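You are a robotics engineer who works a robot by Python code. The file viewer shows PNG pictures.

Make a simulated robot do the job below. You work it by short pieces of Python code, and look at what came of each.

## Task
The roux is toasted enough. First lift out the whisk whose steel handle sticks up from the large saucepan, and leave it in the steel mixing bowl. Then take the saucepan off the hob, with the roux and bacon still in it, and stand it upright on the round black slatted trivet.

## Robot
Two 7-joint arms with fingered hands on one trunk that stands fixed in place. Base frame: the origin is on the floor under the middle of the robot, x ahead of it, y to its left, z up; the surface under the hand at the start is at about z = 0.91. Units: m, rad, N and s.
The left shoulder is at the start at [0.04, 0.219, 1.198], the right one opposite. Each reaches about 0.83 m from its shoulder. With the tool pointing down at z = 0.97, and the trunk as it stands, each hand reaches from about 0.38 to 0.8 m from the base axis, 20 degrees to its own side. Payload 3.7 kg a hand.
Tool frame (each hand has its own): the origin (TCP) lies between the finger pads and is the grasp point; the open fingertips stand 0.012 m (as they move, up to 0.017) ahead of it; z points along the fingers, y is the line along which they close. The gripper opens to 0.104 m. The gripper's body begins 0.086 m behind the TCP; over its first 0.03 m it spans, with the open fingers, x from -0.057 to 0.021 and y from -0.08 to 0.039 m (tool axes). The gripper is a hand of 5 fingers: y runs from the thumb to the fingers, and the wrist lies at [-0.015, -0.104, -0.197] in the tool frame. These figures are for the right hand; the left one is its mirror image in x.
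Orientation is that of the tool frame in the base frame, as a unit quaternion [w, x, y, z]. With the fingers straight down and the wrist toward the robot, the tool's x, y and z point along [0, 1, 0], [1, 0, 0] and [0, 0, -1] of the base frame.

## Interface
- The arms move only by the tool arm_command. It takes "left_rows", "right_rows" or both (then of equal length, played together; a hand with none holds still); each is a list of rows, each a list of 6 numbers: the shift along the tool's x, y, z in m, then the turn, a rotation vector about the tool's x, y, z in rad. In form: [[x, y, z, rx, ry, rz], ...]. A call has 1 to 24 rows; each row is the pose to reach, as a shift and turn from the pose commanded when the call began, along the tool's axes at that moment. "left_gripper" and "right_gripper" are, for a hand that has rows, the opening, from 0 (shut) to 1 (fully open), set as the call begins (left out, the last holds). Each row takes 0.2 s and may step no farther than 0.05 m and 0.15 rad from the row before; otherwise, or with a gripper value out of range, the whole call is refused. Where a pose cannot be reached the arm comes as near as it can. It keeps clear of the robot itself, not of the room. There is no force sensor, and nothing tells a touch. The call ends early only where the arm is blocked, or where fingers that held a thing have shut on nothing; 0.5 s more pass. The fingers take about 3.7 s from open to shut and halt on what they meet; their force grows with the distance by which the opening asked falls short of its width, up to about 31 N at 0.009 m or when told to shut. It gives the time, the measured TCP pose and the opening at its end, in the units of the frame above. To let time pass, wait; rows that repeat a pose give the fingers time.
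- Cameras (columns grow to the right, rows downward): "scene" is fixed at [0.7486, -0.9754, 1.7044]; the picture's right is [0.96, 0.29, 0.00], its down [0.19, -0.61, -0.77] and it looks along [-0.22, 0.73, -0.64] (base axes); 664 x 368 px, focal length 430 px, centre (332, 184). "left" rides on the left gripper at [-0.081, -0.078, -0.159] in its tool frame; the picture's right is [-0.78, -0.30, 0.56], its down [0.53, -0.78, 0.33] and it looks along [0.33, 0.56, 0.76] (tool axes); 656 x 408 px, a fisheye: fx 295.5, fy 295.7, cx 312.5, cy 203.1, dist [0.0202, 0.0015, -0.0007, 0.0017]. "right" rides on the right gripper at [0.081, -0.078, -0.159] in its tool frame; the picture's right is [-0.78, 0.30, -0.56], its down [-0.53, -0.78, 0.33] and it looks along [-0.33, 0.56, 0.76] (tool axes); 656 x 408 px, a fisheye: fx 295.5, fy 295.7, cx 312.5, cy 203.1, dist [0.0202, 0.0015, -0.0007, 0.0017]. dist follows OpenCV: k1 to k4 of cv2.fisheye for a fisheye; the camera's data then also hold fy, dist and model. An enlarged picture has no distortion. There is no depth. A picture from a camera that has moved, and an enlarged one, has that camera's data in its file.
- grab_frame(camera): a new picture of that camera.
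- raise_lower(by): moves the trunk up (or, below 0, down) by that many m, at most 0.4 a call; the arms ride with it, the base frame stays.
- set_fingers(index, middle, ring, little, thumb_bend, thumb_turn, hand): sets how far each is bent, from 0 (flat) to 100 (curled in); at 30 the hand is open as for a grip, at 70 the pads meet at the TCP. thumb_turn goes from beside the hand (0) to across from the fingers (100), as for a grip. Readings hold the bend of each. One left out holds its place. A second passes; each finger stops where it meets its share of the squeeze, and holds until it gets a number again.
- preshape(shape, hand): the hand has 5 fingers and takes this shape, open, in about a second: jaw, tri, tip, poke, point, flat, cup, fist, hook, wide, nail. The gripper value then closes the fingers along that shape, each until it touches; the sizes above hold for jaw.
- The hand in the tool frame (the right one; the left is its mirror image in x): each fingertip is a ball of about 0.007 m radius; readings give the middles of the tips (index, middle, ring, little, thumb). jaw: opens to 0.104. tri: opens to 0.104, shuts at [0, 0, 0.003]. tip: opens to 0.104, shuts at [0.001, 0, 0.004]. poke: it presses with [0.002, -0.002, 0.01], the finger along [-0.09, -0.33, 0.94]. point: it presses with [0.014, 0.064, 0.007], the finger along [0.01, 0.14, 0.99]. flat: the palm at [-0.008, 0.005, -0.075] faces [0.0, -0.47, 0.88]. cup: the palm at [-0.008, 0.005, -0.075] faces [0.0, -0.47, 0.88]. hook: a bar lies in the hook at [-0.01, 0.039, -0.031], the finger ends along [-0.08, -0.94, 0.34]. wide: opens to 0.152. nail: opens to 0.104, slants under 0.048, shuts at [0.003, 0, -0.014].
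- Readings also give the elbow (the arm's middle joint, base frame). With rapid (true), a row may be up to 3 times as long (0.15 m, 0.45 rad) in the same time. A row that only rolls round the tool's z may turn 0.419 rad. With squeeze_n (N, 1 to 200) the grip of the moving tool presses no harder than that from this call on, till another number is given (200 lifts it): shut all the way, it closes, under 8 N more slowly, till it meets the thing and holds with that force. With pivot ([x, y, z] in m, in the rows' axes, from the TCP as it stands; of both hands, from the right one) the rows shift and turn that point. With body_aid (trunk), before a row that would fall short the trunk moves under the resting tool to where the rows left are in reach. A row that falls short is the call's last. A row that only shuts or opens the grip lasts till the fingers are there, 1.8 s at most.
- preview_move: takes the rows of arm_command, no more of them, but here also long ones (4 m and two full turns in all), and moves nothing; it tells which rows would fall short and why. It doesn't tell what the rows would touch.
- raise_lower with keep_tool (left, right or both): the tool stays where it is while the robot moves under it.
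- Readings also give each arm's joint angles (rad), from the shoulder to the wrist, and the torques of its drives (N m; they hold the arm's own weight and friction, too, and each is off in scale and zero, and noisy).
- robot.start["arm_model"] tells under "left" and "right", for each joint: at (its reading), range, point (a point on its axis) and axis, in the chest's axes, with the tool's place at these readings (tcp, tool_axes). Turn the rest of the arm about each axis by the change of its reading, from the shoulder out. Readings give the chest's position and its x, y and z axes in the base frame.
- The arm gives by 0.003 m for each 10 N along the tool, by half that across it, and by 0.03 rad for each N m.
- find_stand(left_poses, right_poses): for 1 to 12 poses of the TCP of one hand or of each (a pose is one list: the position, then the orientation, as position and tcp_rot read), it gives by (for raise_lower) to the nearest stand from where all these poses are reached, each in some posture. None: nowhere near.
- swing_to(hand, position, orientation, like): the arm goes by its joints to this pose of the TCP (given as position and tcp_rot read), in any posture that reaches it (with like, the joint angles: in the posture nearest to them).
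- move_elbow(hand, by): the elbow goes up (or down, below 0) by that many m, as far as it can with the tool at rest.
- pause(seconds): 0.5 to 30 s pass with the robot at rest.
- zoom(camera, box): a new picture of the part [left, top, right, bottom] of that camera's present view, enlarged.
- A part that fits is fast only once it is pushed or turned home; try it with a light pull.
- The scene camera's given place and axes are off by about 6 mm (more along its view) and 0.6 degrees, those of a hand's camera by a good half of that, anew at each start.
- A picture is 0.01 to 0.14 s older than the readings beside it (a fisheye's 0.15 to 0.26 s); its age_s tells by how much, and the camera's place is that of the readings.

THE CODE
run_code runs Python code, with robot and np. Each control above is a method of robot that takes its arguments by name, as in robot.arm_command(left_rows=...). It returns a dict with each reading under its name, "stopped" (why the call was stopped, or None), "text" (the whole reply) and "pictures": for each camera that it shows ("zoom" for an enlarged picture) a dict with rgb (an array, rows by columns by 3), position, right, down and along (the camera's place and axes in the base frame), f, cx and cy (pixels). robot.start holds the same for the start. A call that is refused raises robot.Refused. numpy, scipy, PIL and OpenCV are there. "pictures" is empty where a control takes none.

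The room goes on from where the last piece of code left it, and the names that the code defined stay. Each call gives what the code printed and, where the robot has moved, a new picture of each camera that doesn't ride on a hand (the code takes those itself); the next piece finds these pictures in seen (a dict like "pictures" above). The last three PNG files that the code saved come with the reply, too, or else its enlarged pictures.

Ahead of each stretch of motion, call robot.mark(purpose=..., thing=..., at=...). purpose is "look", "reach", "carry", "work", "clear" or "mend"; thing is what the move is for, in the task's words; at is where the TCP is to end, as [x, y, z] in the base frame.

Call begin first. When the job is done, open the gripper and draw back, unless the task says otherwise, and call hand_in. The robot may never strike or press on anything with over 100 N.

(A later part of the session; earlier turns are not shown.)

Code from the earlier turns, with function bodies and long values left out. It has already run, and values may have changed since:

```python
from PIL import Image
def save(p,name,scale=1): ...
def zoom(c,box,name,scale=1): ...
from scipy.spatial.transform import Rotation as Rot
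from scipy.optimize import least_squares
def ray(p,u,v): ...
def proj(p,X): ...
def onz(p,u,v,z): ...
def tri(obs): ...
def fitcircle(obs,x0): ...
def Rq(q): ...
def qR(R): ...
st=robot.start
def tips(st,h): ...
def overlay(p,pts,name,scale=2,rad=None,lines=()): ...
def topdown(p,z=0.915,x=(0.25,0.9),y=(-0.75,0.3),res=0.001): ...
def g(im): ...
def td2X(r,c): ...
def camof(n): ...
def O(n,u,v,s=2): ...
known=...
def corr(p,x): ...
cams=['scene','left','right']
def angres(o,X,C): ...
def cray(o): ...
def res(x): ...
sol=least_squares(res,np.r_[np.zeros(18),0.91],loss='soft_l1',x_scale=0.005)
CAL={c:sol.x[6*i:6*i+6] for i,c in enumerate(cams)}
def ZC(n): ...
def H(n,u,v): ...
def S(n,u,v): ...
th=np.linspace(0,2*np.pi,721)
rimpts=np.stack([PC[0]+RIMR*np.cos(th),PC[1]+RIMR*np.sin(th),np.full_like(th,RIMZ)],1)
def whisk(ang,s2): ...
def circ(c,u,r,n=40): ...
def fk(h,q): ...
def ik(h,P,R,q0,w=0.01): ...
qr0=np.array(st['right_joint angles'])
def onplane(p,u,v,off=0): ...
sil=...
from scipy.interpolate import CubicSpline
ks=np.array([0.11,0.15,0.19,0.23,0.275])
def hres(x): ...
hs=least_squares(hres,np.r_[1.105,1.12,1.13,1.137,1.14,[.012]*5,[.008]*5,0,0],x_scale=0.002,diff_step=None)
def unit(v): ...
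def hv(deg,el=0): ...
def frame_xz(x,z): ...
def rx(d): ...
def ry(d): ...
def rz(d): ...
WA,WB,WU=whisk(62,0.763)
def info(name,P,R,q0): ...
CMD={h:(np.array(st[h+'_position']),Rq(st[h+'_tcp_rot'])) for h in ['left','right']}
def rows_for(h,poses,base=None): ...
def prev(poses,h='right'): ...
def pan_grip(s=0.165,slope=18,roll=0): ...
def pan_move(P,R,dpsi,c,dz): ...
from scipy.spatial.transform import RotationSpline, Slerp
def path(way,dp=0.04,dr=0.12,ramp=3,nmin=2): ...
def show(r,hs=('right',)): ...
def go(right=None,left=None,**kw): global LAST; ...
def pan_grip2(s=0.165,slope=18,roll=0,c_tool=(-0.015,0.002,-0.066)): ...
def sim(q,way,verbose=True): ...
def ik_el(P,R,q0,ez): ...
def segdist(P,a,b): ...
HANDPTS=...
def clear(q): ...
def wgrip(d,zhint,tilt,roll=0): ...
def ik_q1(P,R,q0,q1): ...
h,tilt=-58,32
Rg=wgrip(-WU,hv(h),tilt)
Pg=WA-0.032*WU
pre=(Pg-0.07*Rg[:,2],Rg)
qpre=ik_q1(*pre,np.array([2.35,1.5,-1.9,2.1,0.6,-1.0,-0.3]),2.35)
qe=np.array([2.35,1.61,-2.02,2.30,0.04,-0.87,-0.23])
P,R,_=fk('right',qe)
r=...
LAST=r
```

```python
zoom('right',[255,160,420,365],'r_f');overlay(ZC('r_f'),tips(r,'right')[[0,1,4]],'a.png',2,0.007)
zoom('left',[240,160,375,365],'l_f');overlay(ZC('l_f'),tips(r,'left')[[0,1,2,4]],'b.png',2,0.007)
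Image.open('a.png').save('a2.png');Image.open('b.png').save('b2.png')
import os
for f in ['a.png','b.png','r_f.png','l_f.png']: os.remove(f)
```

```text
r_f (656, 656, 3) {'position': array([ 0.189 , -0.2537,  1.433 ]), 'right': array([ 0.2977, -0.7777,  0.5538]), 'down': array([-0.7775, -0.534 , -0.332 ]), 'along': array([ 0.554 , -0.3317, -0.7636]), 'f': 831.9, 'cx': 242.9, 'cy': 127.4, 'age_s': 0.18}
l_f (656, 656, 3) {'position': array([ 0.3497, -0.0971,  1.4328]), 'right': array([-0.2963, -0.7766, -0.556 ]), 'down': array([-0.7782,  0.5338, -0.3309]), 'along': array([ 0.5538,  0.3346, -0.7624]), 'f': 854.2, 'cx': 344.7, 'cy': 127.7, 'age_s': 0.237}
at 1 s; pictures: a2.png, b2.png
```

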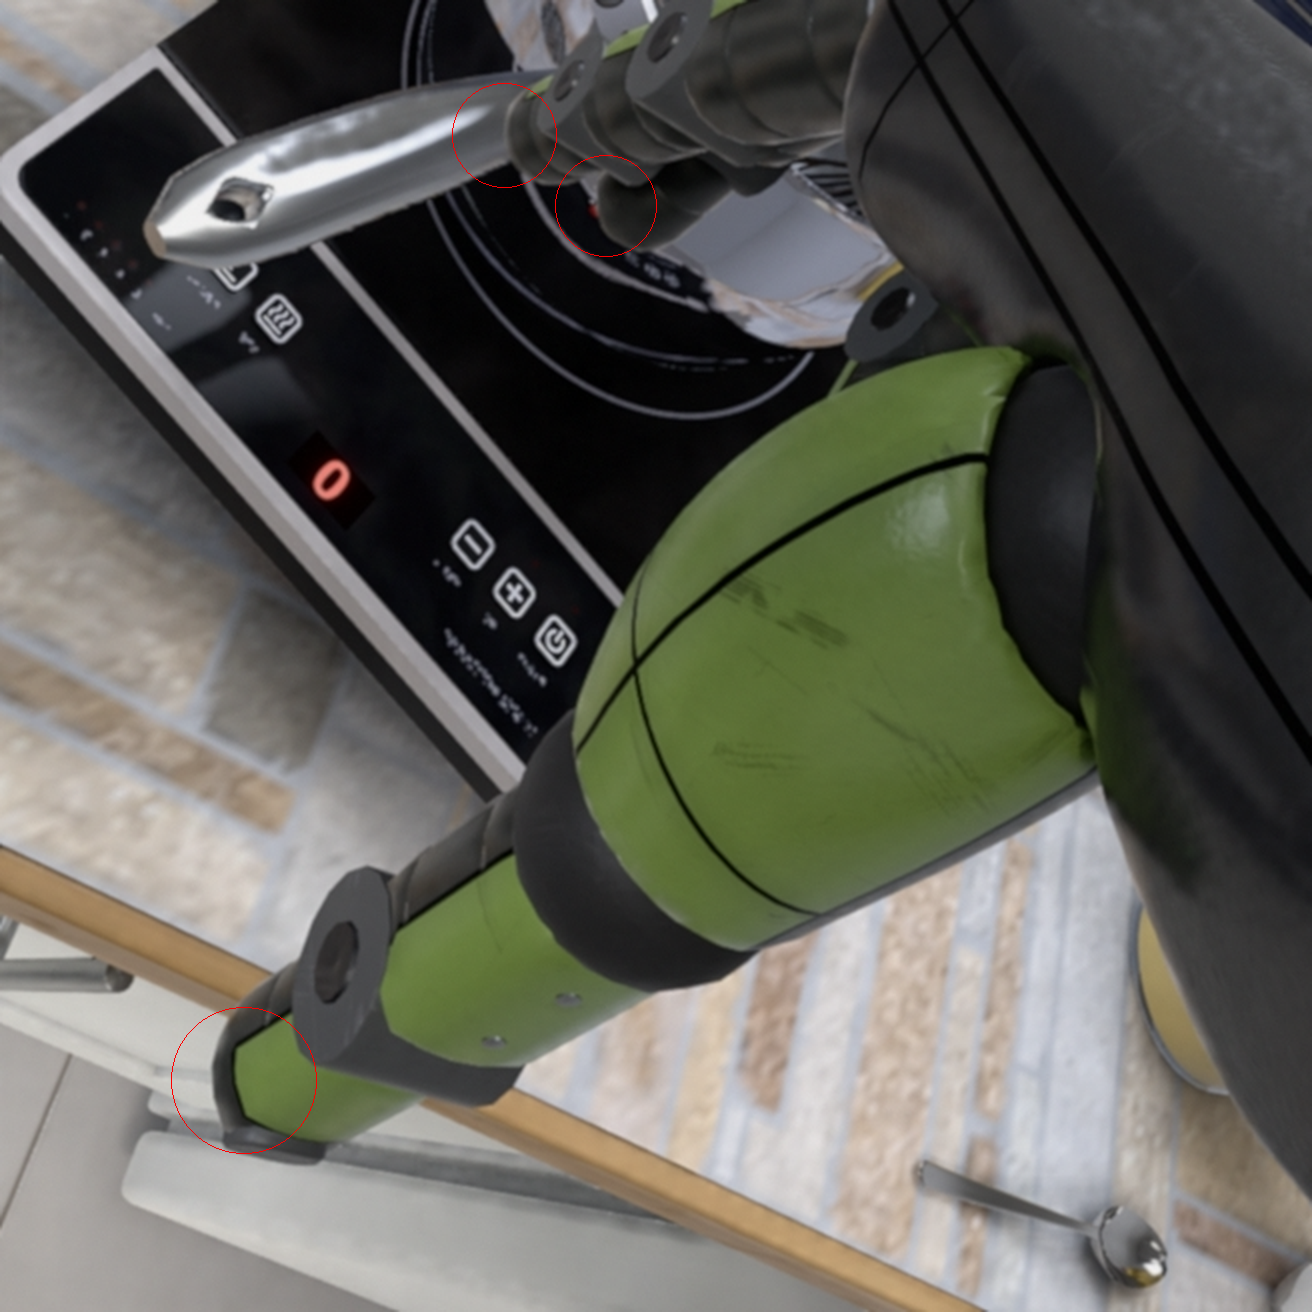

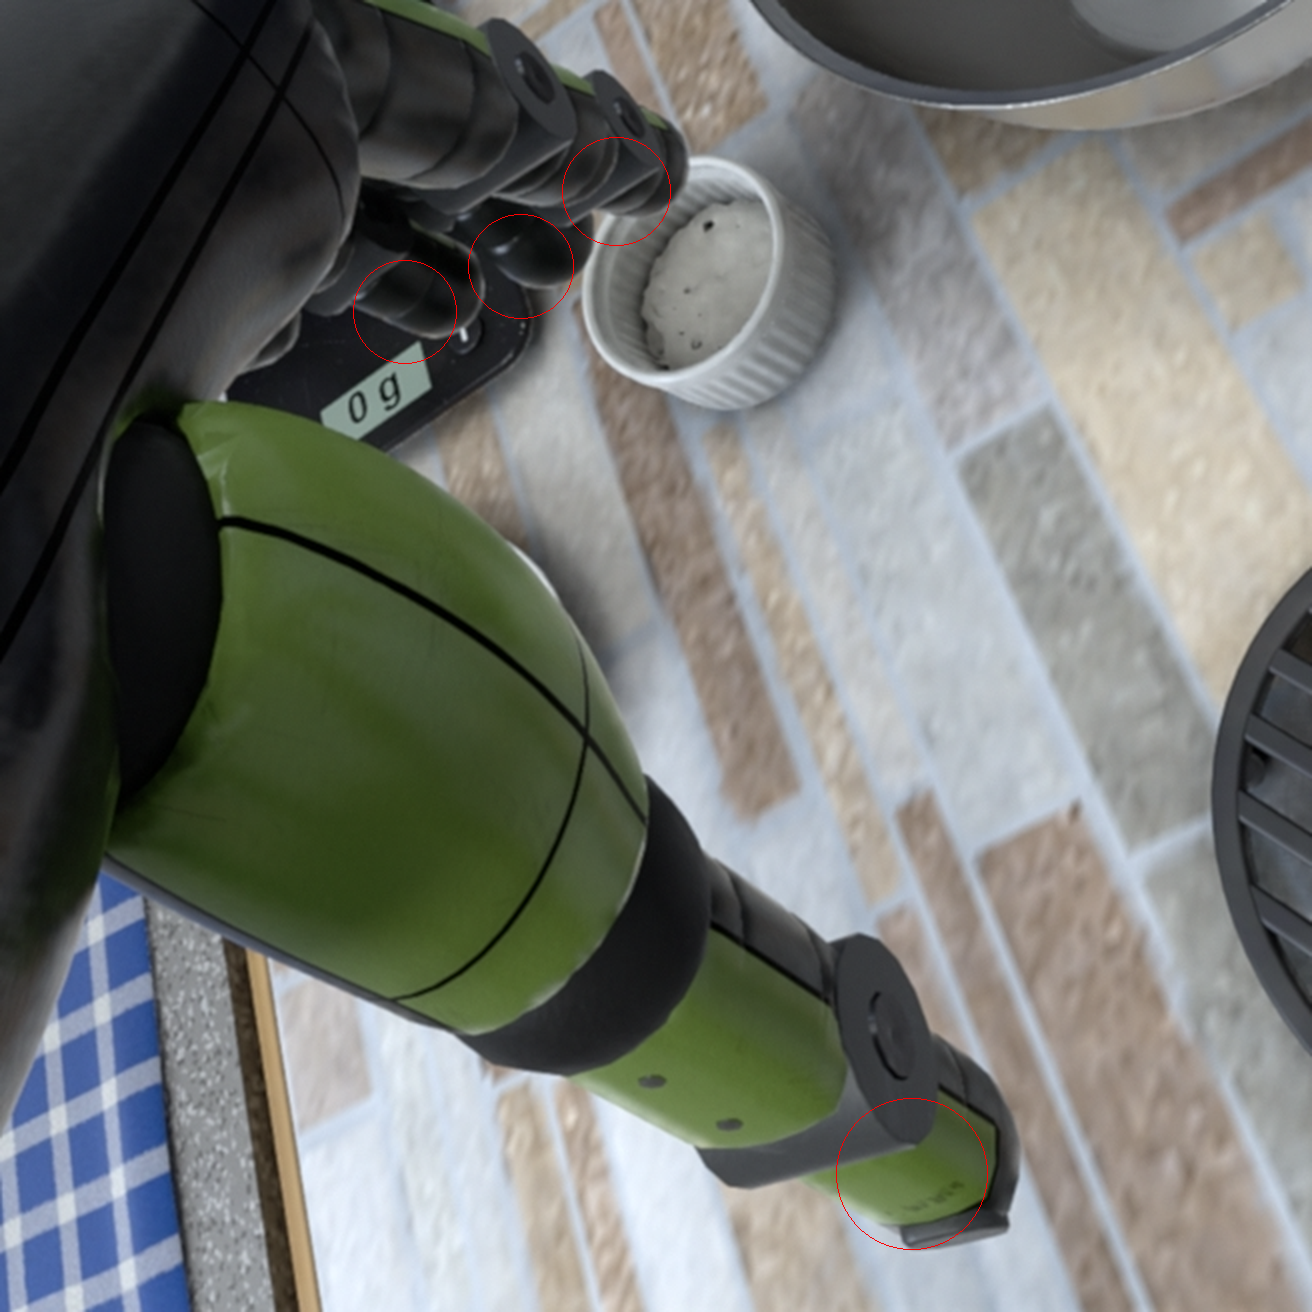

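```python
r1=LAST;tl1=tips(r1,'left');tr1=tips(r1,'right')
known+= [(tr1[0],O('r_f',556,133)),(tr1[1],O('r_f',646,201)),(tr1[4],O('r_f',286,1079)),(tl1[0],O('l_f',637,163)),(tl1[1],O('l_f',541,238)),(tl1[2],O('l_f',434,288)),(tl1[4],O('l_f',945,1148))]
kn2=[(X,cray(o)) for X,o in known]
sol=least_squares(res,sol.x,loss='soft_l1',x_scale=0.005)
print(sol.x[:18].reshape(3,6),sol.x[18],np.median(abs(sol.fun)),np.round(sol.fun[-60:],1))
CAL={c:sol.x[6*i:6*i+6] for i,c in enumerate(cams)}
hole=tri([H('r_h',400,775),H('l_pan',1283,1180),S('s_h',206,56)]);print('hole',hole)
print('zero',tri([H('r_pan',411,1175),H('l_pan',1117,1178),S('s_w',145,178)]))
rim=[S('s_w',*a) for a in [(420,27),(330,42),(500,40),(570,85),(609,160),(590,235),(520,298),(400,324),(300,295),(240,240),(221,190)]]+\
 [H('r_pan',*a) for a in [(940,265),(850,295),(803,380),(805,500),(830,590),(1050,300),(1150,385),(1220,475)]]+\
 [H('l_pan',*a) for a in [(640,735),(690,795),(800,812),(1000,785),(700,630),(850,515),(1050,420),(1250,365)]]
fr_=fitcircle(rim,[.55,-.4,1.1,.1])[0];print('rim',fr_)
tv=[S('s_h',*a) for a in [(329,90),(440,18),(552,85),(440,157),(370,35),(520,40),(360,135),(520,135)]]+\
 [H('l_tr',*a) for a in [(112,540),(510,164),(1039,660),(640,1039),(250,255),(880,320),(940,920),(280,900)]]+\
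 [H('r_tr',*a) for a in [(271,660),(660,401),(1203,760),(810,1030)]]
ft=fitcircle(tv,[.4,0,.93,.09])[0];print('trivet',ft)
bw=[H('l_b',*a) for a in [(84,850),(790,193),(1147,500),(430,1170),(400,330),(900,975)]]+[H('r_b',*a) for a in [(146,320),(400,113),(1238,820),(980,1045),(500,855)]]+[H('s_b',*a) for a in [(278,280),(610,86),(1045,360),(720,558)]]
fb=fitcircle(bw,[.7,-.1,1.03,.12])[0];print('bowl',fb)
PC=fr_[:2];RIMZ=fr_[2];RIMR=fr_[3];PC3=np.r_[PC,0];TC=np.r_[ft[:2],0];BC=np.r_[fb[:2],0]
rimpts=np.stack([PC[0]+RIMR*np.cos(th),PC[1]+RIMR*np.sin(th),np.full_like(th,RIMZ)],1)
HD=unit(np.r_[hole[0][:2]-PC,0]);HN=np.cross([0,0,1],HD);print(np.degrees(np.arctan2(HD[1],HD[0])))
rays=[ray(*H(n,*uv)) for n in sil for uv in sil[n]]
hs=least_squares(hres,hs.x,x_scale=0.002);print(hs.x[:15].reshape(3,5),hs.x[15:])
hz=CubicSpline(ks,hs.x[:5]);ha=CubicSpline(ks,hs.x[5:10]);hb=CubicSpline(ks,hs.x[10:15])
HPTS=np.array([PC3+HD*s+[0,0,float(hz(s))] for s in np.linspace(0.1,0.295,20)])
WA,WB,WU=whisk(62,0.763);print(WA,WB,WU)
def tool_on_x(n,uv,xx,rd,h='right'):
    o,d=ray(*H(n,*uv));R=Rq(rd[h+'_tcp_rot']);ol=R.T@(o-rd[h+'_position']);dl=R.T@d;return ol+dl*(xx-ol[0])/dl[0]
for n,uv,xx in [('l mcp',(372,172),-0.048),('l pip',(396,398),-0.051),('l dip',(330,390),-0.047),('r mcp',(490,140),-0.031),('r pip',(506,415),-0.037),('m mcp',(580,90),-0.011),('m pip',(760,358),-0.019),('m dip',(800,510),-0.018)]:
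    print(n,tool_on_x('s_rh2',uv,xx,r1))
for n,uv,xx in [('r dip',(737,768),-0.018),('i pip',(390,350),0.02),('i dip',(238,420),0.018)]: print(n,tool_on_x('r_rh2',uv,xx,r1))
```

```text
[[-0.0001  0.0013 -0.0047 -0.0066  0.0145 -0.0108]
 [-0.0022  0.0017  0.0026  0.0093  0.0018  0.0027]
 [-0.0031  0.0023 -0.0033 -0.0028  0.0019  0.0039]] 0.9113336708549338 0.21938653013617304 [ 0.1 -0.2  0.1 -0.1  0.2  0.3 -0.1 -0.4  0.7 -0.  -0.5  0.4  1.1  1.2
 -1.2 -0.6  0.4 -0.7  0.2  1.   1.4  1.2  0.6  0.5  0.9 -0.  -0.5 -0.6
  0.2 -0.  -0.1 -0.   0.1  0.   0.1  0.8 -0.8  0.1 -0.1 -0.3 -0.2 -0.
  0.3 -0.6 -0.7  1.4 -1.1 -0.7  0.6  0.6  1.3  0.3  0.4 -1.   0.8 -0.8
 -0.4  0.3  0.6  0.3]
hole (array([ 0.3706, -0.3213,  1.1426]), [0.0010172199288553652, 0.0012032910615177722, 0.0007136952775543421])
zero (array([ 0.4088, -0.4299,  0.9731]), [0.0005240825332338425, 0.0003585291260821581, 0.00023706607662810045])
rim [ 0.5965 -0.4867  1.1153  0.0949]
trivet [ 0.4169 -0.0446  0.9269  0.0887]
bowl [ 0.7291 -0.1017  1.035   0.1291]
143.78660730081054
[[1.0924 1.112  1.1251 1.1323 1.1372]
 [0.0109 0.0092 0.0117 0.0137 0.0125]
 [0.0033 0.0053 0.0076 0.0075 0.0075]] [0.0002 0.0028]
[ 0.4974 -0.5126  1.2459] [ 0.5255 -0.5251  1.1362] [-0.247   0.1094  0.9628]
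l mcp [-0.048   0.0206 -0.082 ]
l pip [-0.051   0.0173 -0.0435]
l dip [-0.047   0.0018 -0.0402]
r mcp [-0.031   0.0309 -0.0812]
r pip [-0.037   0.0269 -0.0348]
m mcp [-0.011   0.0353 -0.0814]
m pip [-0.019   0.0648 -0.0425]
m dip [-0.018   0.0663 -0.0139]
r dip [-0.018  0.029 -0.042]
i pip [ 0.02    0.0398 -0.0432]
i dip [ 0.018   0.0484 -0.0191]
at 1 s; pictures: none, as the robot has not moved
```

```python
h,tilt=-55,16
Rg=wgrip(-WU,hv(h),tilt);Pg=WA-0.032*WU-0.001*Rg[:,2]
pre=(Pg-0.07*Rg[:,2],Rg)
qpre=ik_q1(*pre,np.array([2.35,1.5,-1.9,2.1,0.6,-1.0,-0.3]),2.35);print(pre[0],Rg[:,2],qpre,clear(qpre))
ql0=np.array(st['left_joint angles']);Pl,Rl,lp=fk('left',ql0)
LPTS=np.vstack([Pl+(HANDPTS*[-1,1,1])@Rl.T,lp[3:]])
rng=np.random.default_rng(0);cands=[]
for k in range(400):
    qe=qpre+rng.uniform(-1,1,7)*[0.0,0.12,0.3,0.2,0.5,0.5,0.7]
    P,R,pts=fk('right',qe);c=clear(qe)
    if c['hand_w']<0.085 or c['hand_h']<0.08 or np.linalg.norm(P-pre[0])>0.15 or qe[5]>-0.4: continue
    QQ=[qr0+(qe-qr0)*t for t in np.linspace(0,1,13)];F=[fk('right',a) for a in QQ]
    dev=max(segdist(f[0],CMD['right'][0],P)[0] for f in F)
    dl=min(np.linalg.norm((f[0]+HANDPTS@f[1].T)[:,None]-LPTS[None],axis=2).min() for f in F)
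    cw=min(clear(a)['hand_w'] for a in QQ[8:])
    cands.append((dev,dl,cw,np.linalg.norm(P-pre[0]),Rot.from_matrix(R.T@Rg).magnitude(),qe))
cands.sort(key=lambda c:c[0])
for c in cands[:15]: print(np.round(c[:5],3),np.round(c[5],2),np.round(fk('right',c[5])[0],2))
```

```text
[ 0.4642 -0.4583  1.2184] [ 0.5784 -0.8145 -0.0454] [ 2.3499  1.6716 -2.193   2.3779  0.096  -1.0478 -0.0108] {'arm_h': np.float64(0.1367082606829562), 'hand_h': np.float64(0.06626279030010082), 'hand_w': np.float64(0.08434963949226462), 'hand_rim': np.float64(0.10574249133992311)}
[0.135 0.161 0.108 0.12  0.788] [ 2.35  1.66 -2.18  2.3  -0.38 -0.66 -0.31] [ 0.48 -0.41  1.33]
[0.142 0.149 0.14  0.124 0.895] [ 2.35  1.69 -2.19  2.43 -0.33 -0.78 -0.54] [ 0.45 -0.39  1.32]
[0.143 0.156 0.122 0.123 0.677] [ 2.35  1.78 -2.08  2.42 -0.11 -0.56 -0.37] [ 0.45 -0.39  1.32]
[0.146 0.159 0.114 0.133 0.867] [ 2.35  1.61 -2.12  2.23 -0.19 -0.63 -0.55] [ 0.5  -0.42  1.34]
[0.151 0.156 0.098 0.124 0.742] [ 2.35  1.58 -2.15  2.22 -0.26 -0.75 -0.37] [ 0.5  -0.44  1.34]
[0.162 0.154 0.098 0.118 0.447] [ 2.35  1.71 -2.08  2.33 -0.27 -0.83  0.02] [ 0.46 -0.45  1.34]
[0.162 0.145 0.123 0.146 0.595] [ 2.35  1.57 -2.08  2.31 -0.23 -0.87 -0.2 ] [ 0.47 -0.42  1.36]
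[0.163 0.155 0.097 0.14  0.472] [ 2.35  1.6  -2.04  2.22 -0.16 -0.74 -0.08] [ 0.49 -0.45  1.36]
[0.165 0.161 0.121 0.144 0.76 ] [ 2.35  1.69 -1.98  2.24  0.   -0.64 -0.65] [ 0.47 -0.46  1.36]
[0.166 0.151 0.118 0.125 0.759] [ 2.35  1.72 -2.08  2.41 -0.18 -0.88 -0.56] [ 0.44 -0.44  1.34]
[0.169 0.152 0.114 0.134 0.538] [ 2.35  1.79 -1.98  2.43 -0.21 -0.86  0.35] [ 0.42 -0.45  1.35]
[0.179 0.154 0.091 0.105 0.452] [ 2.35  1.77 -1.98  2.39 -0.03 -0.83  0.28] [ 0.44 -0.45  1.32]
[0.183 0.148 0.108 0.133 0.762] [ 2.35  1.72 -2.01  2.43 -0.06 -0.99 -0.68] [ 0.43 -0.45  1.35]
[0.184 0.161 0.096 0.121 0.628] [ 2.35  1.67 -1.99  2.21  0.17 -0.72 -0.68] [ 0.48 -0.47  1.34]
[0.187 0.14  0.104 0.142 0.421] [ 2.35  1.62 -1.94  2.34 -0.02 -0.94  0.22] [ 0.46 -0.43  1.36]
at 1 s; pictures: none, as the robot has not moved
```

```python
def grab(c): return corr(robot.grab_frame(camera=c)['pictures'][c],CAL[c])
def wlines(A,B): 
    u=unit(A-B);return [[A,B-u*0.155]]+[circ(B-u*s,u,r) for s,r in [(.06,.025),(.12,.034)]]+[circ(A,u,.0117),circ(B,u,.0117)]
fl=lambda v:[float(a) for a in v]
robot.mark(purpose='reach',thing='whisk',at=fl(Pg))
for qe in [[2.35,1.69,-2.15,2.32,-0.25,-0.7,-0.2],[2.35,1.66,-2.18,2.3,-0.38,-0.66,-0.31],[2.1,1.69,-1.9,2.32,-0.3,-0.66,-0.25],[1.8,1.69,-1.6,2.32,-0.3,-0.66,-0.25]]:
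    qe=np.array(qe);P,R,_=fk('right',qe);c=clear(qe);print(P,c)
    if c['hand_w']<0.085 or c['hand_h']<0.07: continue
    try:
        r=robot.swing_to(hand='right',position=fl(P),orientation=fl(qR(R)),like=fl(qe))
    except robot.Refused as e:
        print('refused',e);continue
    CMD['right']=(P,R);LAST=r;print(r['text']);show(r)
    pr=grab('right');overlay(pr,[],'a.png',2,lines=wlines(WA,WB)+[rimpts])
    break
```

```text
[ 0.4754 -0.4247  1.3112] {'arm_h': np.float64(0.14584355282047598), 'hand_h': np.float64(0.09496664369930906), 'hand_w': np.float64(0.08566132343311922), 'hand_rim': np.float64(0.17219251089879312)}
refused it found no way there; nothing moved
[ 0.4791 -0.4089  1.3249] {'arm_h': np.float64(0.13803103238966272), 'hand_h': np.float64(0.10536756578837052), 'hand_w': np.float64(0.107263957889104), 'hand_rim': np.float64(0.16701777125645137)}
refused it found no way there; nothing moved
[ 0.4706 -0.42    1.3241] {'arm_h': np.float64(0.15114742390555594), 'hand_h': np.float64(0.10878875118132972), 'hand_w': np.float64(0.10211231589640547), 'hand_rim': np.float64(0.1753182737368934)}
refused it found no way there; nothing moved
[ 0.4682 -0.4214  1.3298] {'arm_h': np.float64(0.15626871249599103), 'hand_h': np.float64(0.11620550474448862), 'hand_w': np.float64(0.10827409755290071), 'hand_rim': np.float64(0.1776036564267746)}
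refused it found no way there; nothing moved
at 1 s; pictures: scene
```

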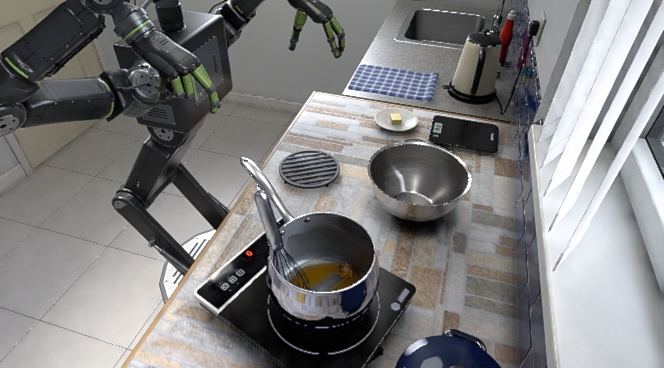

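```python
qe=np.array([2.35,1.69,-2.15,2.32,-0.25,-0.7,-0.2])
way=[fk('right',qr0+(qe-qr0)*t)[:2] for t in np.linspace(0,1,9)[1:]]
d=hv(60,-28);Rb=wgrip(d,[0,0,-1],tilt,8)
head=BC+0.05*hv(60)+[0,0,0.955];Pb=head-d*0.203
Pp,Rp=pan_grip2(roll=20)
rest=[(Pg,Rg),(Pg+[0.04,0.02,0.18],Rg),(Pb+[-0.03,-0.02,0.15],Rb),(Pb,Rb),(Pb+[-0.05,-0.06,0.12],Rb),(Pp+[0,0,0.12],Rp),(Pp,Rp),pan_move(Pp,Rp,-20,(0.50,-0.27),0.03),pan_move(Pp,Rp,-35,TC,-0.043)]
print(prev(way)['text'])
print(prev(way+[pre]+rest)['text'])
sim(qr0,[CMD['right']]+way+[pre]+rest)
```

```text
right hand would fall short: row 6, 7, 8 (row 6: joint 1, 7 at its end (1 is at the shoulder); short by 0.02 m and 1.937 rad; another posture of the arm reaches the last pose; with body_aid the robot looks for a place from which the rows are in reach)
right fingertips at the last pose, as now bent (base frame): [[0.52, -0.387, 1.306], [0.516, -0.381, 1.322], [0.429, -0.391, 1.313], [0.421, -0.385, 1.32], [0.436, -0.468, 1.316]]
right hand would fall short: row 6, 7, 8, 9, 10, 11, 12, 15, 16, 17 (row 6: joint 1, 7 at its end (1 is at the shoulder); short by 0.02 m and 1.937 rad; another posture of the arm reaches the last pose; with body_aid the robot looks for a place from which the rows are in reach)
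right fingertips at the last pose, as now bent (base frame): [[0.424, 0.171, 1.041], [0.431, 0.156, 1.035], [0.361, 0.107, 1.057], [0.363, 0.095, 1.058], [0.319, 0.139, 1.001]]
   1 [ 0.75  1.73  0.24  2.17 -1.08  1.5  -2.09] 0.0 [ 0.02 -0.53  1.25]
   2 [ 0.75  1.37  0.35  2.19 -1.2   1.51 -1.62] 0.0 [ 0.09 -0.53  1.17]
   3 [ 0.65  1.16  0.48  2.21 -1.29  1.36 -1.21] 0.0 [ 0.12 -0.52  1.12]
   4 [ 0.58  1.01  0.52  2.23 -1.41  1.17 -0.79] 0.0 [ 0.14 -0.49  1.07]
   5 [ 0.53  0.87  0.52  2.26 -1.6   0.99 -0.32] 0.0 [ 0.15 -0.47  1.04]
   6 [ 0.53  0.7   0.51  2.28 -1.89  0.92  0.21] 0.0 [ 0.17 -0.43  1.  ]
   7 [ 0.56  0.47  0.51  2.3  -2.22  0.99  0.67] 0.0 [ 0.2  -0.37  0.97]
   8 [ 0.6   0.23  0.55  2.32 -2.53  1.12  1.01] 0.0 [ 0.23 -0.3   0.96]
   9 [ 0.38  0.52  0.42  2.37 -2.84  1.27  1.92] 0.004 [ 0.16 -0.39  0.95]
   10 [ 0.43  0.56  0.44  2.13 -2.79  1.09  1.84] 0.0 [ 0.17 -0.4   0.97]
   11 [ 1.17  0.65  0.06  1.82 -2.84  1.39  1.86] 0.0 [ 0.28 -0.41  1.12]
   12 [ 1.96  0.1  -0.52  0.05 -2.84  1.42  2.98] 0.101 [ 0.33 -0.24  1.33]
   13 [ 1.66  0.12 -0.36  0.05 -2.84  1.11  2.98] 0.11 [ 0.35 -0.25  1.25]
   14 [ 1.92  0.16 -0.51  0.05 -2.84  1.4   2.98] 0.11 [ 0.33 -0.26  1.32]
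   15 [ 0.97  0.78  0.17  1.44 -1.49  1.99  2.84] 0.0 [ 0.24 -0.45  1.09]
   16 [ 0.61  0.71  0.31  1.52 -1.56  1.88  2.63] 0.0 [ 0.19 -0.43  1.02]
   17 [ 0.48 -0.26  0.18  2.36 -2.6   1.99  2.98] 0.031 [ 0.2  -0.14  0.94]
   18 [-0.07 -0.38 -0.35  2.23 -2.84  1.24  2.98] 0.078 [ 0.04 -0.1   0.91]
  min [-0.07 -0.38 -0.8   0.05 -2.84  0.91 -2.41  0.    0.  ] 
  max [ 1.98  1.91  0.58  2.42 -1.06  1.99  2.98  0.13  0.52] maxstep 1.38
at 1 s; pictures: scene
```

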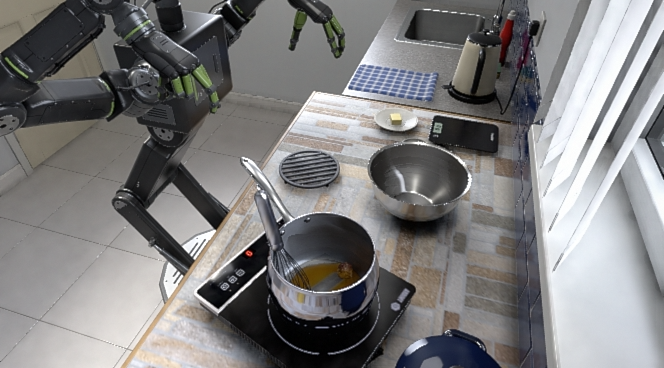

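```python
cands=[]
rng=np.random.default_rng(1)
for k in range(1500):
    q1=rng.uniform(1.7,2.6)
    qe=np.array([q1,rng.uniform(1.3,1.65),-q1+rng.uniform(0.25,0.7),rng.uniform(1.95,2.3),rng.uniform(-0.3,0.9),rng.uniform(-1.0,-0.4),rng.uniform(-1.0,0.1)])
    P,R,pts=fk('right',qe)
    if np.linalg.norm(P-pre[0])>0.26 or P[2]<1.36: continue
    c=clear(qe)
    if c['hand_w']<0.11 or c['hand_h']<0.15: continue
    QQ=[qr0+(qe-qr0)*t for t in np.linspace(0,1,13)];F=[fk('right',a) for a in QQ]
    dev=max(segdist(f[0],CMD['right'][0],P)[0] for f in F)
    if dev>0.17: continue
    cands.append((dev,c['hand_h'],c['hand_w'],np.linalg.norm(P-pre[0]),Rot.from_matrix(R.T@Rg).magnitude(),qe))
cands.sort(key=lambda c:c[3]+0.2*c[4])
print(len(cands))
for c in cands[:25]: print(np.round(c[:5],3),np.round(c[5],2),np.round(fk('right',c[5])[0],2))
```

```text
93
[0.167 0.16  0.142 0.199 0.653] [ 1.77  1.61 -1.35  2.15 -0.14 -0.6  -0.24] [ 0.48 -0.45  1.42]
[0.167 0.159 0.116 0.227 0.558] [ 1.81  1.41 -1.35  1.96 -0.05 -0.61 -0.21] [ 0.53 -0.45  1.43]
[0.162 0.168 0.151 0.198 0.707] [ 2.49  1.61 -2.03  2.18 -0.04 -0.67 -0.48] [ 0.47 -0.45  1.42]
[0.162 0.16  0.166 0.21  0.68 ] [ 2.46  1.58 -1.97  2.22 -0.02 -0.69 -0.4 ] [ 0.46 -0.43  1.43]
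[0.164 0.162 0.138 0.23  0.61 ] [ 2.34  1.51 -1.9   2.11 -0.28 -0.89  0.08] [ 0.46 -0.48  1.45]
[0.16  0.173 0.17  0.25  0.526] [ 2.36  1.36 -1.84  1.98  0.22 -0.54 -0.1 ] [ 0.54 -0.39  1.45]
[0.167 0.164 0.138 0.196 0.81 ] [ 2.06  1.56 -1.61  2.11  0.27 -0.41 -0.74] [ 0.5  -0.41  1.4 ]
[0.169 0.198 0.139 0.23  0.653] [ 2.02  1.63 -1.51  2.08 -0.08 -0.56 -0.29] [ 0.46 -0.49  1.45]
[0.154 0.183 0.145 0.221 0.705] [ 2.41  1.63 -1.89  2.13 -0.03 -0.5  -0.37] [ 0.47 -0.45  1.44]
[0.164 0.175 0.162 0.247 0.603] [ 2.3   1.48 -1.77  2.13 -0.06 -0.76 -0.16] [ 0.47 -0.43  1.46]
[0.16  0.19  0.123 0.214 0.772] [ 2.01  1.58 -1.57  2.06 -0.11 -0.54 -0.45] [ 0.49 -0.47  1.43]
[0.165 0.172 0.153 0.226 0.719] [ 2.52  1.44 -2.05  2.13  0.08 -0.73 -0.52] [ 0.5  -0.42  1.44]
[0.169 0.165 0.207 0.259 0.571] [ 2.07  1.35 -1.51  2.2  -0.04 -0.97 -0.12] [ 0.48 -0.38  1.47]
[0.168 0.176 0.206 0.253 0.609] [ 2.6   1.51 -1.95  2.19  0.33 -0.57 -0.25] [ 0.46 -0.38  1.46]
[0.163 0.219 0.133 0.255 0.6  ] [ 2.53  1.62 -1.94  1.97  0.03 -0.48 -0.3 ] [ 0.46 -0.52  1.47]
[0.163 0.173 0.194 0.259 0.602] [ 2.03  1.4  -1.44  2.07  0.16 -0.58 -0.02] [ 0.51 -0.37  1.46]
[0.168 0.151 0.116 0.219 0.802] [ 2.    1.31 -1.62  1.97  0.1  -0.7  -0.7 ] [ 0.56 -0.4   1.41]
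[0.161 0.173 0.169 0.258 0.625] [ 2.04  1.4  -1.48  2.05  0.14 -0.57 -0.26] [ 0.51 -0.38  1.46]
[0.137 0.162 0.124 0.21  0.878] [ 2.15  1.54 -1.78  2.12 -0.29 -0.56 -0.36] [ 0.49 -0.42  1.42]
[0.156 0.173 0.153 0.234 0.758] [ 2.43  1.52 -1.9   2.1   0.25 -0.4  -0.53] [ 0.49 -0.39  1.44]
[0.169 0.153 0.195 0.241 0.737] [ 1.96  1.5  -1.4   2.23  0.29 -0.53 -0.49] [ 0.48 -0.35  1.43]
[0.144 0.154 0.186 0.24  0.773] [ 2.49  1.55 -1.96  2.21  0.15 -0.41 -0.33] [ 0.47 -0.35  1.43]
[0.164 0.169 0.207 0.255 0.714] [ 2.37  1.56 -1.73  2.19  0.41 -0.4  -0.29] [ 0.46 -0.36  1.45]
[0.165 0.22  0.123 0.215 0.924] [ 2.57  1.58 -2.07  2.01  0.29 -0.43 -1.  ] [ 0.5  -0.47  1.43]
[0.16  0.162 0.159 0.22  0.912] [ 2.31  1.45 -1.88  2.2   0.07 -0.69 -0.71] [ 0.5  -0.38  1.42]
at 1 s; pictures: none, as the robot has not moved
```

```python
robot.mark(purpose='reach',thing='whisk',at=fl(Pg))
for c in [c for c in cands if c[5][0]>2.0][:20]:
    qe=c[5];P,R,_=fk('right',qe)
    try:
        r=robot.swing_to(hand='right',position=fl(P),orientation=fl(qR(R)),like=fl(qe))
    except robot.Refused as e:
        print('refused',e);continue
    print(qe);CMD['right']=(P,R);LAST=r;print(r['text']);show(r)
    pr=grab('right');overlay(pr,[],'a.png',2,lines=wlines(WA,WB)+[rimpts])
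    break
```

```text
refused it found no way there; nothing moved
refused it found no way there; nothing moved
refused it found no way there; nothing moved
refused it found no way there; nothing moved
refused it found no way there; nothing moved
refused it found no way there; nothing moved
refused it found no way there; nothing moved
refused it found no way there; nothing moved
refused it found no way there; nothing moved
refused it found no way there; nothing moved
refused it found no way there; nothing moved
refused it found no way there; nothing moved
refused it found no way there; nothing moved
refused it found no way there; nothing moved
refused it found no way there; nothing moved
refused it found no way there; nothing moved
refused it found no way there; nothing moved
refused it found no way there; nothing moved
refused it found no way there; nothing moved
refused it found no way there; nothing moved
at 1 s; pictures: scene
```

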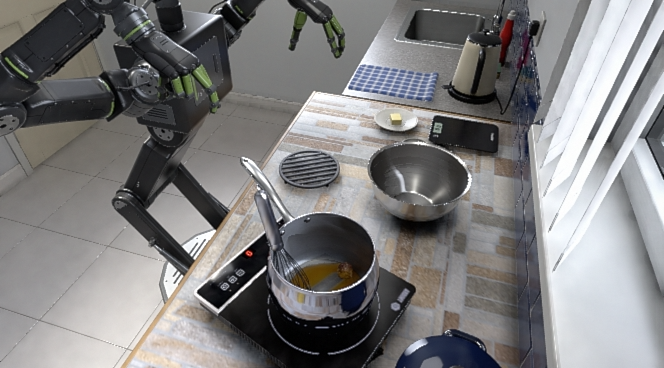

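```python
import time
h,tilt=-60,16
Rg=wgrip(-WU,hv(h),tilt);Pg=WA-0.032*WU-0.001*Rg[:,2]
pre=(Pg-0.06*Rg[:,2]+[0,0,0.02],Rg)
Rb=wgrip(d,[0,0,-1],tilt,8)
rest=[(Pg,Rg),(Pg+[0.04,0.02,0.18],Rg),(Pb+[-0.03,-0.02,0.15],Rb),(Pb,Rb),(Pb+[-0.05,-0.06,0.12],Rb),(Pp+[0,0,0.12],Rp),(Pp,Rp),pan_move(Pp,Rp,-20,(0.50,-0.27),0.03),pan_move(Pp,Rp,-35,TC,-0.043)]
qe=np.array([0.9,1.55,-0.6,2.3,-0.1,-0.75,-0.2]);print(fk('right',qe)[0],clear(qe))
def qway(a5,a7,a6=0,n=9):
    out=[]
    for t in np.linspace(0,1,n)[1:]:
        q=qr0+(qe-qr0)*t;b=np.sin(np.pi*t);q[4]+=a5*b;q[6]+=a7*b;q[5]+=a6*b;out.append(q)
    return out
t0=time.time()
for a5,a7 in [(0,0),(0.3,-0.3),(-0.3,0.3),(0.6,-0.6),(-0.6,0.6),(0,-1.0),(-0.4,-1.0),(0.3,-1.2),(-0.3,-1.4),(-0.7,-0.8)]:
    way=[fk('right',q)[:2] for q in qway(a5,a7)]
    r=prev(way+[pre]+rest);print(a5,a7,r['text'].split('\n')[0][:170],round(time.time()-t0))
```

```text
[ 0.4892 -0.3941  1.3459] {'arm_h': np.float64(0.1584439664185483), 'hand_h': np.float64(0.08694913154466068), 'hand_w': np.float64(0.11358996962141774), 'hand_rim': np.float64(0.18726427288852135)}
0 0 right hand would fall short: row 7, 8, 9, 10, 11, 15, 16, 17 (row 7: joint 1, 7 at its end (1 is at the shoulder); short by 0.017 m and 1.344 rad; another posture of the  3
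0.3 -0.3 right hand would fall short: row 7, 8, 9, 10, 11, 12, 13, 14, 15, 16, 17, 18 (row 7: joint 5, 7 at its end (1 is at the shoulder); short by 0.008 m and 0.576 rad; another 5
-0.3 0.3 right hand would fall short: row 7, 8, 9, 10, 11, 15, 16, 17 (row 7: joint 1, 7 at its end (1 is at the shoulder); short by 0.016 m and 1.152 rad; another posture of the  7
0.6 -0.6 right hand would fall short: row 7, 8, 9, 10, 11, 12, 13, 14, 15, 16, 17, 18 (row 7: joint 5, 7 at its end (1 is at the shoulder); short by 0.008 m and 0.559 rad; another 10
-0.6 0.6 right hand would fall short: row 7, 8, 9, 10, 11, 15, 16, 17 (row 7: joint 1, 7 at its end (1 is at the shoulder); short by 0.014 m and 1.117 rad; another posture of the  11
0 -1.0 right hand would fall short: row 7, 8, 9, 10, 11, 12, 13, 14, 15, 16, 17, 18 (row 7: joint 5, 7 at its end (1 is at the shoulder); short by 0.012 m and 0.733 rad; another 13
-0.4 -1.0 right hand would fall short: row 7, 8, 9, 10, 11, 12, 13, 14, 15, 16, 17, 18 (row 7: joint 5, 7 at its end (1 is at the shoulder); short by 0.013 m and 0.785 rad; another 15
0.3 -1.2 right hand would fall short: row 7, 8, 9, 10, 11, 12, 13, 14, 15, 16, 17, 18 (row 7: joint 7 at its end (1 is at the shoulder); short by 0.031 m and 1.92 rad; another pos 17
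-0.3 -1.4 right hand would fall short: row 7, 8, 9, 10, 11, 12, 13, 14, 15, 16, 17, 18 (row 7: joint 2, 5, 7 at its end (1 is at the shoulder); short by 0.014 m and 0.82 rad; anoth 19
-0.7 -0.8 right hand would fall short: row 7, 8, 9, 10, 11, 12, 13, 14, 15, 16, 17, 18 (row 7: joint 5, 7 at its end (1 is at the shoulder); short by 0.014 m and 0.838 rad; another 21
at 1 s; pictures: scene
```

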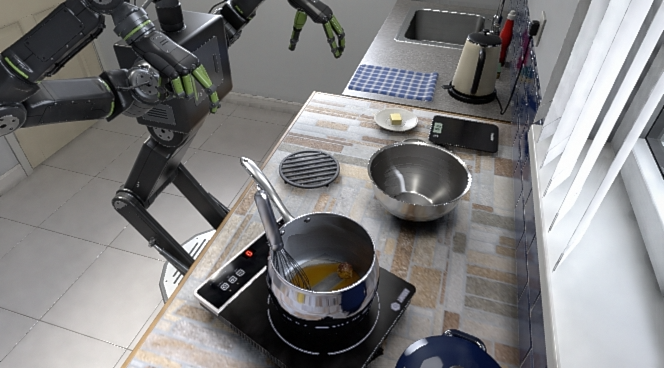

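```python
def rows_for(h,poses,base=None):
    P0_,R0_=base or CMD[h];out=[];pv=np.zeros(3)
    for P,R in poses:
        v=Rot.from_matrix(R0_.T@R).as_rotvec();n=np.linalg.norm(v)
        if n>1e-6:
            v2=v*(1-2*np.pi/n)
            if np.linalg.norm(v2-pv)<np.linalg.norm(v-pv): v=v2
        pv=v;out.append(fl(np.r_[R0_.T@(np.array(P)-P0_),v]))
    return out
for a5,a7 in [(0,0),(0.3,-0.3),(-0.3,0.3),(0.6,-0.6),(0,-1.0),(-0.4,-1.0),(0.3,-1.2),(0.7,0)]:
    way=[fk('right',q)[:2] for q in qway(a5,a7)]
    mid=path([rest[1],rest[2]],dp=0.15,dr=0.4,ramp=0)
    seq=way+[pre]+rest[:2]+mid+[rest[3]]
    r=prev(seq);print(a5,a7,len(seq),r['text'].split('\n')[0][:170])
print(np.round(np.linalg.norm(np.array(rows_for('right',seq))[:,3:],axis=1),2))
```

```text
0 0 16 every row is in reach
0.3 -0.3 16 every row is in reach
-0.3 0.3 16 every row is in reach
0.6 -0.6 16 every row is in reach
0 -1.0 16 every row is in reach
-0.4 -1.0 16 every row is in reach
0.3 -1.2 16 every row is in reach
0.7 0 16 every row is in reach
[0.65 1.32 1.96 2.55 3.06 3.5  3.86 4.16 4.74 4.74 4.74 5.07 5.38 5.64
 5.75 5.75]
at 1 s; pictures: scene
```

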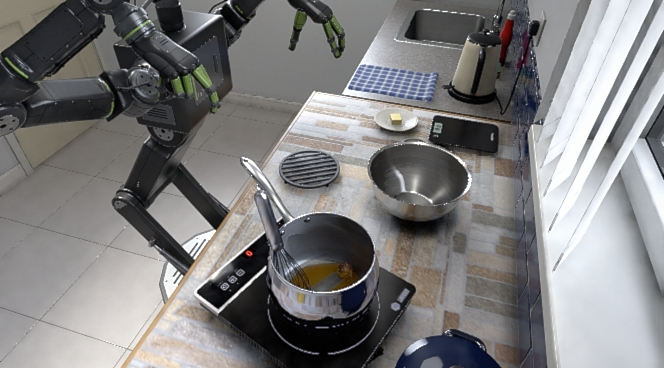

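```python
def resample(F,dp=0.04,dr=0.14,ramp=2,n=None):
    P=np.array([f[0] for f in F]);R=Rot.from_matrix(np.array([f[1] for f in F]))
    c=np.r_[0,np.cumsum(np.maximum(np.linalg.norm(np.diff(P,axis=0),axis=1)/dp,(R[:-1].inv()*R[1:]).magnitude()/dr))]
    n=2
    while True:
        v=np.array([min(1,(i+1)/(ramp+.5),(n-i)/(ramp+.5)) for i in range(n)])
        if v.sum()>=c[-1]: break
        n+=1
    cc=np.minimum(np.cumsum(v)/v.sum()*c[-1],c[-1]);sl=Slerp(c,R)
    return [(np.array([np.interp(a,c,P[:,k]) for k in range(3)]),sl(a).as_matrix()) for a in cc]
F=[fk('right',qr0+(qe-qr0)*t)[:2] for t in np.linspace(0,0.62,200)]
off=CMD['right'][0]-F[0][0];F=[(P+off,R) for P,R in F]
p1=resample(F,dr=0.143,ramp=1);print(len(p1),p1[-1][0],np.linalg.norm(rows_for('right',p1)[-1][3:]))
tx=prev(p1)['text'];print(tx)
if len(p1)<=24 and tx.startswith('every'):
    robot.mark(purpose='reach',thing='whisk',at=fl(Pg))
    r=go(right=p1);show(r);print(qr0+(qe-qr0)*0.62)
```

```text
19 [ 0.3917 -0.2331  1.4388] 2.548695781955745
every row is in reach
right fingertips at the last pose, as now bent (base frame): [[0.443, -0.22, 1.415], [0.434, -0.207, 1.408], [0.358, -0.25, 1.398], [0.349, -0.245, 1.391], [0.347, -0.249, 1.475]]
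t 5.8 stopped None
  right position [0.3913, -0.2327, 1.4415]
  right tcp_rot [0.802, -0.372, -0.045, -0.465]
  right gripper_width 0.1023
  right bend [31.0, 30.0, 95.0, 96.0, 30.0, 97.0]
  right fingertips [[0.0091, 0.0582, 0.0033], [-0.0094, 0.0592, 0.0042], [-0.0246, -0.0066, -0.0541], [-0.0362, -0.0078, -0.0619], [-0.0006, -0.0601, 0.0019]]
  right joint angles [0.405, 1.475, 0.291, 2.244, -1.218, 0.346, -0.398]
  right joint torques [7.97, 8.47, 6.11, -1.42, -0.12, -1.4, -0.07]
  right elbow [0.0662, -0.5347, 1.1817]
  err [-0.0004  0.0004  0.0027] [-0.0008 -0.0058 -0.0006]
[ 0.7989  1.7031 -0.2432  2.2426 -0.4713  0.1491 -1.0679]
at 6 s; pictures: scene
```

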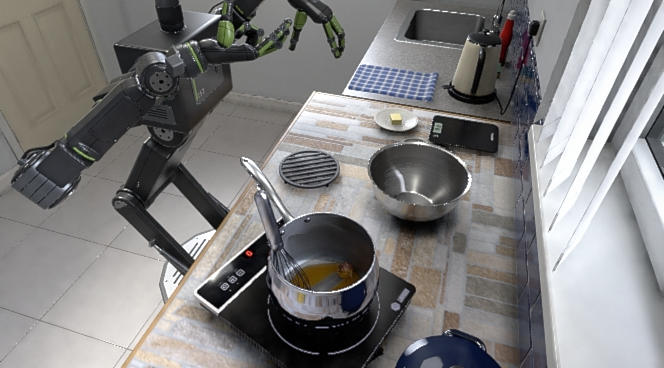

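```python
qc=np.array(LAST['right_joint angles'])
pre=(Pg-0.05*Rg[:,2]+[0,0,0.012],Rg)
qp=ik_q1(*pre,np.array([1.2,1.6,-1.0,2.3,0.15,-1.1,0]),1.2);print(qp)
qv=np.array([0.6,1.5,0.0,2.28,-0.8,-0.4,-0.3])
sp=CubicSpline([0,0.42,1],[qc,qv,qp])
QQ=sp(np.linspace(0,1,200));F=[fk('right',q)[:2] for q in QQ]
o0=CMD['right'][0]-F[0][0];dR=Rot.from_matrix(F[0][1].T@CMD['right'][1]).as_rotvec()
F=[(P+o0*(1-t),R@Rot.from_rotvec(dR*(1-t)).as_matrix()) for (P,R),t in zip(F,np.linspace(0,1,200))]
HANDPTS[:5]=LAST['right_fingertips']
for q in QQ[::12]: print(np.round(fk('right',q)[0],3),{k:round(float(v),3) for k,v in clear(q).items()})
p2=resample(F,dr=0.14,ramp=2);p2[-1]=pre;print(len(p2))
print(prev(p2)['text'])
print(prev(p2[1::2]+[pre]+rest[:2]+mid+[rest[3]])['text'])
```

```text
[ 1.2     1.565  -1.0387  2.2999  0.1056 -1.1385  0.0564]
[ 0.389 -0.231  1.444] {'arm_h': 0.249, 'hand_h': 0.211, 'hand_w': 0.236, 'hand_rim': 0.309}
[ 0.379 -0.235  1.465] {'arm_h': 0.249, 'hand_h': 0.233, 'hand_w': 0.236, 'hand_rim': 0.327}
[ 0.37  -0.242  1.484] {'arm_h': 0.247, 'hand_h': 0.248, 'hand_w': 0.234, 'hand_rim': 0.341}
[ 0.363 -0.252  1.499] {'arm_h': 0.245, 'hand_h': 0.245, 'hand_w': 0.23, 'hand_rim': 0.336}
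[ 0.36  -0.264  1.51 ] {'arm_h': 0.241, 'hand_h': 0.242, 'hand_w': 0.224, 'hand_rim': 0.328}
[ 0.36  -0.278  1.518] {'arm_h': 0.237, 'hand_h': 0.237, 'hand_w': 0.216, 'hand_rim': 0.318}
[ 0.364 -0.294  1.521] {'arm_h': 0.232, 'hand_h': 0.232, 'hand_w': 0.207, 'hand_rim': 0.306}
[ 0.371 -0.312  1.52 ] {'arm_h': 0.226, 'hand_h': 0.226, 'hand_w': 0.197, 'hand_rim': 0.292}
[ 0.381 -0.33   1.514] {'arm_h': 0.219, 'hand_h': 0.219, 'hand_w': 0.187, 'hand_rim': 0.276}
[ 0.395 -0.349  1.503] {'arm_h': 0.212, 'hand_h': 0.202, 'hand_w': 0.179, 'hand_rim': 0.259}
[ 0.41  -0.368  1.486] {'arm_h': 0.203, 'hand_h': 0.182, 'hand_w': 0.173, 'hand_rim': 0.242}
[ 0.427 -0.387  1.464] {'arm_h': 0.194, 'hand_h': 0.16, 'hand_w': 0.171, 'hand_rim': 0.225}
[ 0.444 -0.405  1.435] {'arm_h': 0.183, 'hand_h': 0.137, 'hand_w': 0.173, 'hand_rim': 0.21}
[ 0.459 -0.423  1.4  ] {'arm_h': 0.172, 'hand_h': 0.114, 'hand_w': 0.152, 'hand_rim': 0.197}
[ 0.471 -0.439  1.359] {'arm_h': 0.161, 'hand_h': 0.092, 'hand_w': 0.11, 'hand_rim': 0.188}
[ 0.479 -0.453  1.312] {'arm_h': 0.149, 'hand_h': 0.072, 'hand_w': 0.072, 'hand_rim': 0.185}
[ 0.481 -0.466  1.262] {'arm_h': 0.137, 'hand_h': 0.057, 'hand_w': 0.063, 'hand_rim': 0.149}
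19
every row is in reach
right fingertips at the last pose, as now bent (base frame): [[0.532, -0.445, 1.233], [0.531, -0.447, 1.251], [0.443, -0.431, 1.259], [0.437, -0.427, 1.27], [0.429, -0.503, 1.222]]
every row is in reach
right fingertips at the last pose, as now bent (base frame): [[0.721, -0.232, 1.055], [0.713, -0.248, 1.058], [0.646, -0.218, 1.11], [0.64, -0.226, 1.119], [0.611, -0.187, 1.043]]
at 6 s; pictures: scene
```

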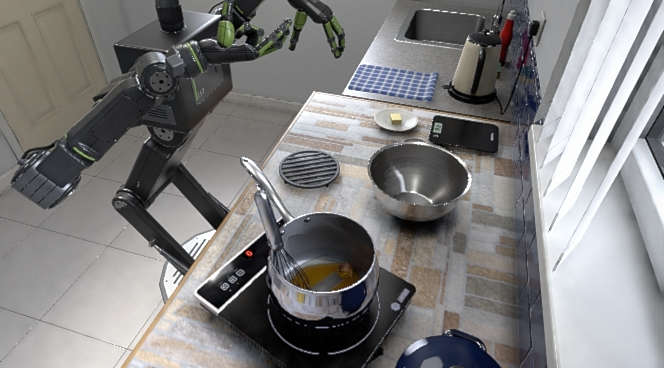

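```python
h=-55
Rg=wgrip(-WU,hv(h),tilt);Pg=WA-0.032*WU-0.001*Rg[:,2]
pre=(Pg-0.048*Rg[:,2]+[0,0,0.015],Rg)
qp=ik_q1(*pre,qp,1.2);print(qp)
qv=np.array([0.6,1.5,-0.12,2.28,-0.8,-0.35,-0.3])
sp=CubicSpline([0,0.42,1],[qc,qv,qp]);ts=np.linspace(0,1,200)
F=[fk('right',q)[:2] for q in sp(ts)]
F=[(P+o0*(1-t)-[0,0,0.035*np.sin(np.pi*min(1,t/0.75))],R@Rot.from_rotvec(dR*(1-t)).as_matrix()) for (P,R),t in zip(F,ts)]
p2=resample(F,dr=0.14,ramp=2);p2[-1]=pre
def pclear(P,R):
    Hh=P+HANDPTS@R.T
    return np.linalg.norm(Hh[:,None]-HPTS[None],axis=2).min(),segdist(Hh,WB,WA+0.02*WU).min(),np.linalg.norm(Hh[6]-HPTS,axis=1).min()
cl=np.array([pclear(*a) for a in p2]);print(len(p2),cl.min(0),max(a[0][2] for a in p2))
rest[0]=(Pg,Rg);rest[1]=(Pg+[0.04,0.02,0.18],Rg)
t1=prev(p2)['text'];t2=prev(p2[1::2]+[pre]+rest[:2]+mid+[rest[3]])['text'];print(t1[:100],t2[:100])
if t1.startswith('every') and t2.startswith('every') and cl[:,0].min()>0.055 and cl[:,1].min()>0.05:
    r=go(right=p2,right_gripper=0.8);show(r)
    pr=grab('right');overlay(pr,[],'a.png',2,lines=wlines(WA,WB)+[rimpts])
```

```text
[ 1.2     1.6575 -1.0516  2.2969  0.1251 -0.9656  0.0668]
18 [0.0735 0.0557 0.1449] 1.4435741876010126
every row is in reach
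right fingertips at the last pose, as now bent (base frame): [[0.527, -0.444,  every row is in reach
right fingertips at the last pose, as now bent (base frame): [[0.721, -0.232, 
t 9.8 stopped None
  right position [0.4771, -0.475, 1.2324]
  right tcp_rot [0.635, 0.378, 0.617, -0.27]
  right gripper_width 0.0822
  right bend [38.0, 38.0, 95.0, 96.0, 39.0, 98.0]
  right fingertips [[0.0096, 0.0488, 0.0042], [-0.009, 0.0479, 0.0033], [-0.0246, -0.0066, -0.0541], [-0.0362, -0.0078, -0.0619], [0.0002, -0.0493, 0.0033]]
  right joint angles [-0.096, 1.353, 0.408, 2.306, 0.216, -1.026, -0.264]
  right joint torques [9.85, 10.25, 6.74, 0.22, -0.96, 0.62, 0.05]
  right elbow [0.0526, -0.5292, 1.1361]
  err [0.0002 0.0012 0.    ] [-0.0013  0.0023  0.0035]
at 10 s; pictures: scene, a.png
```

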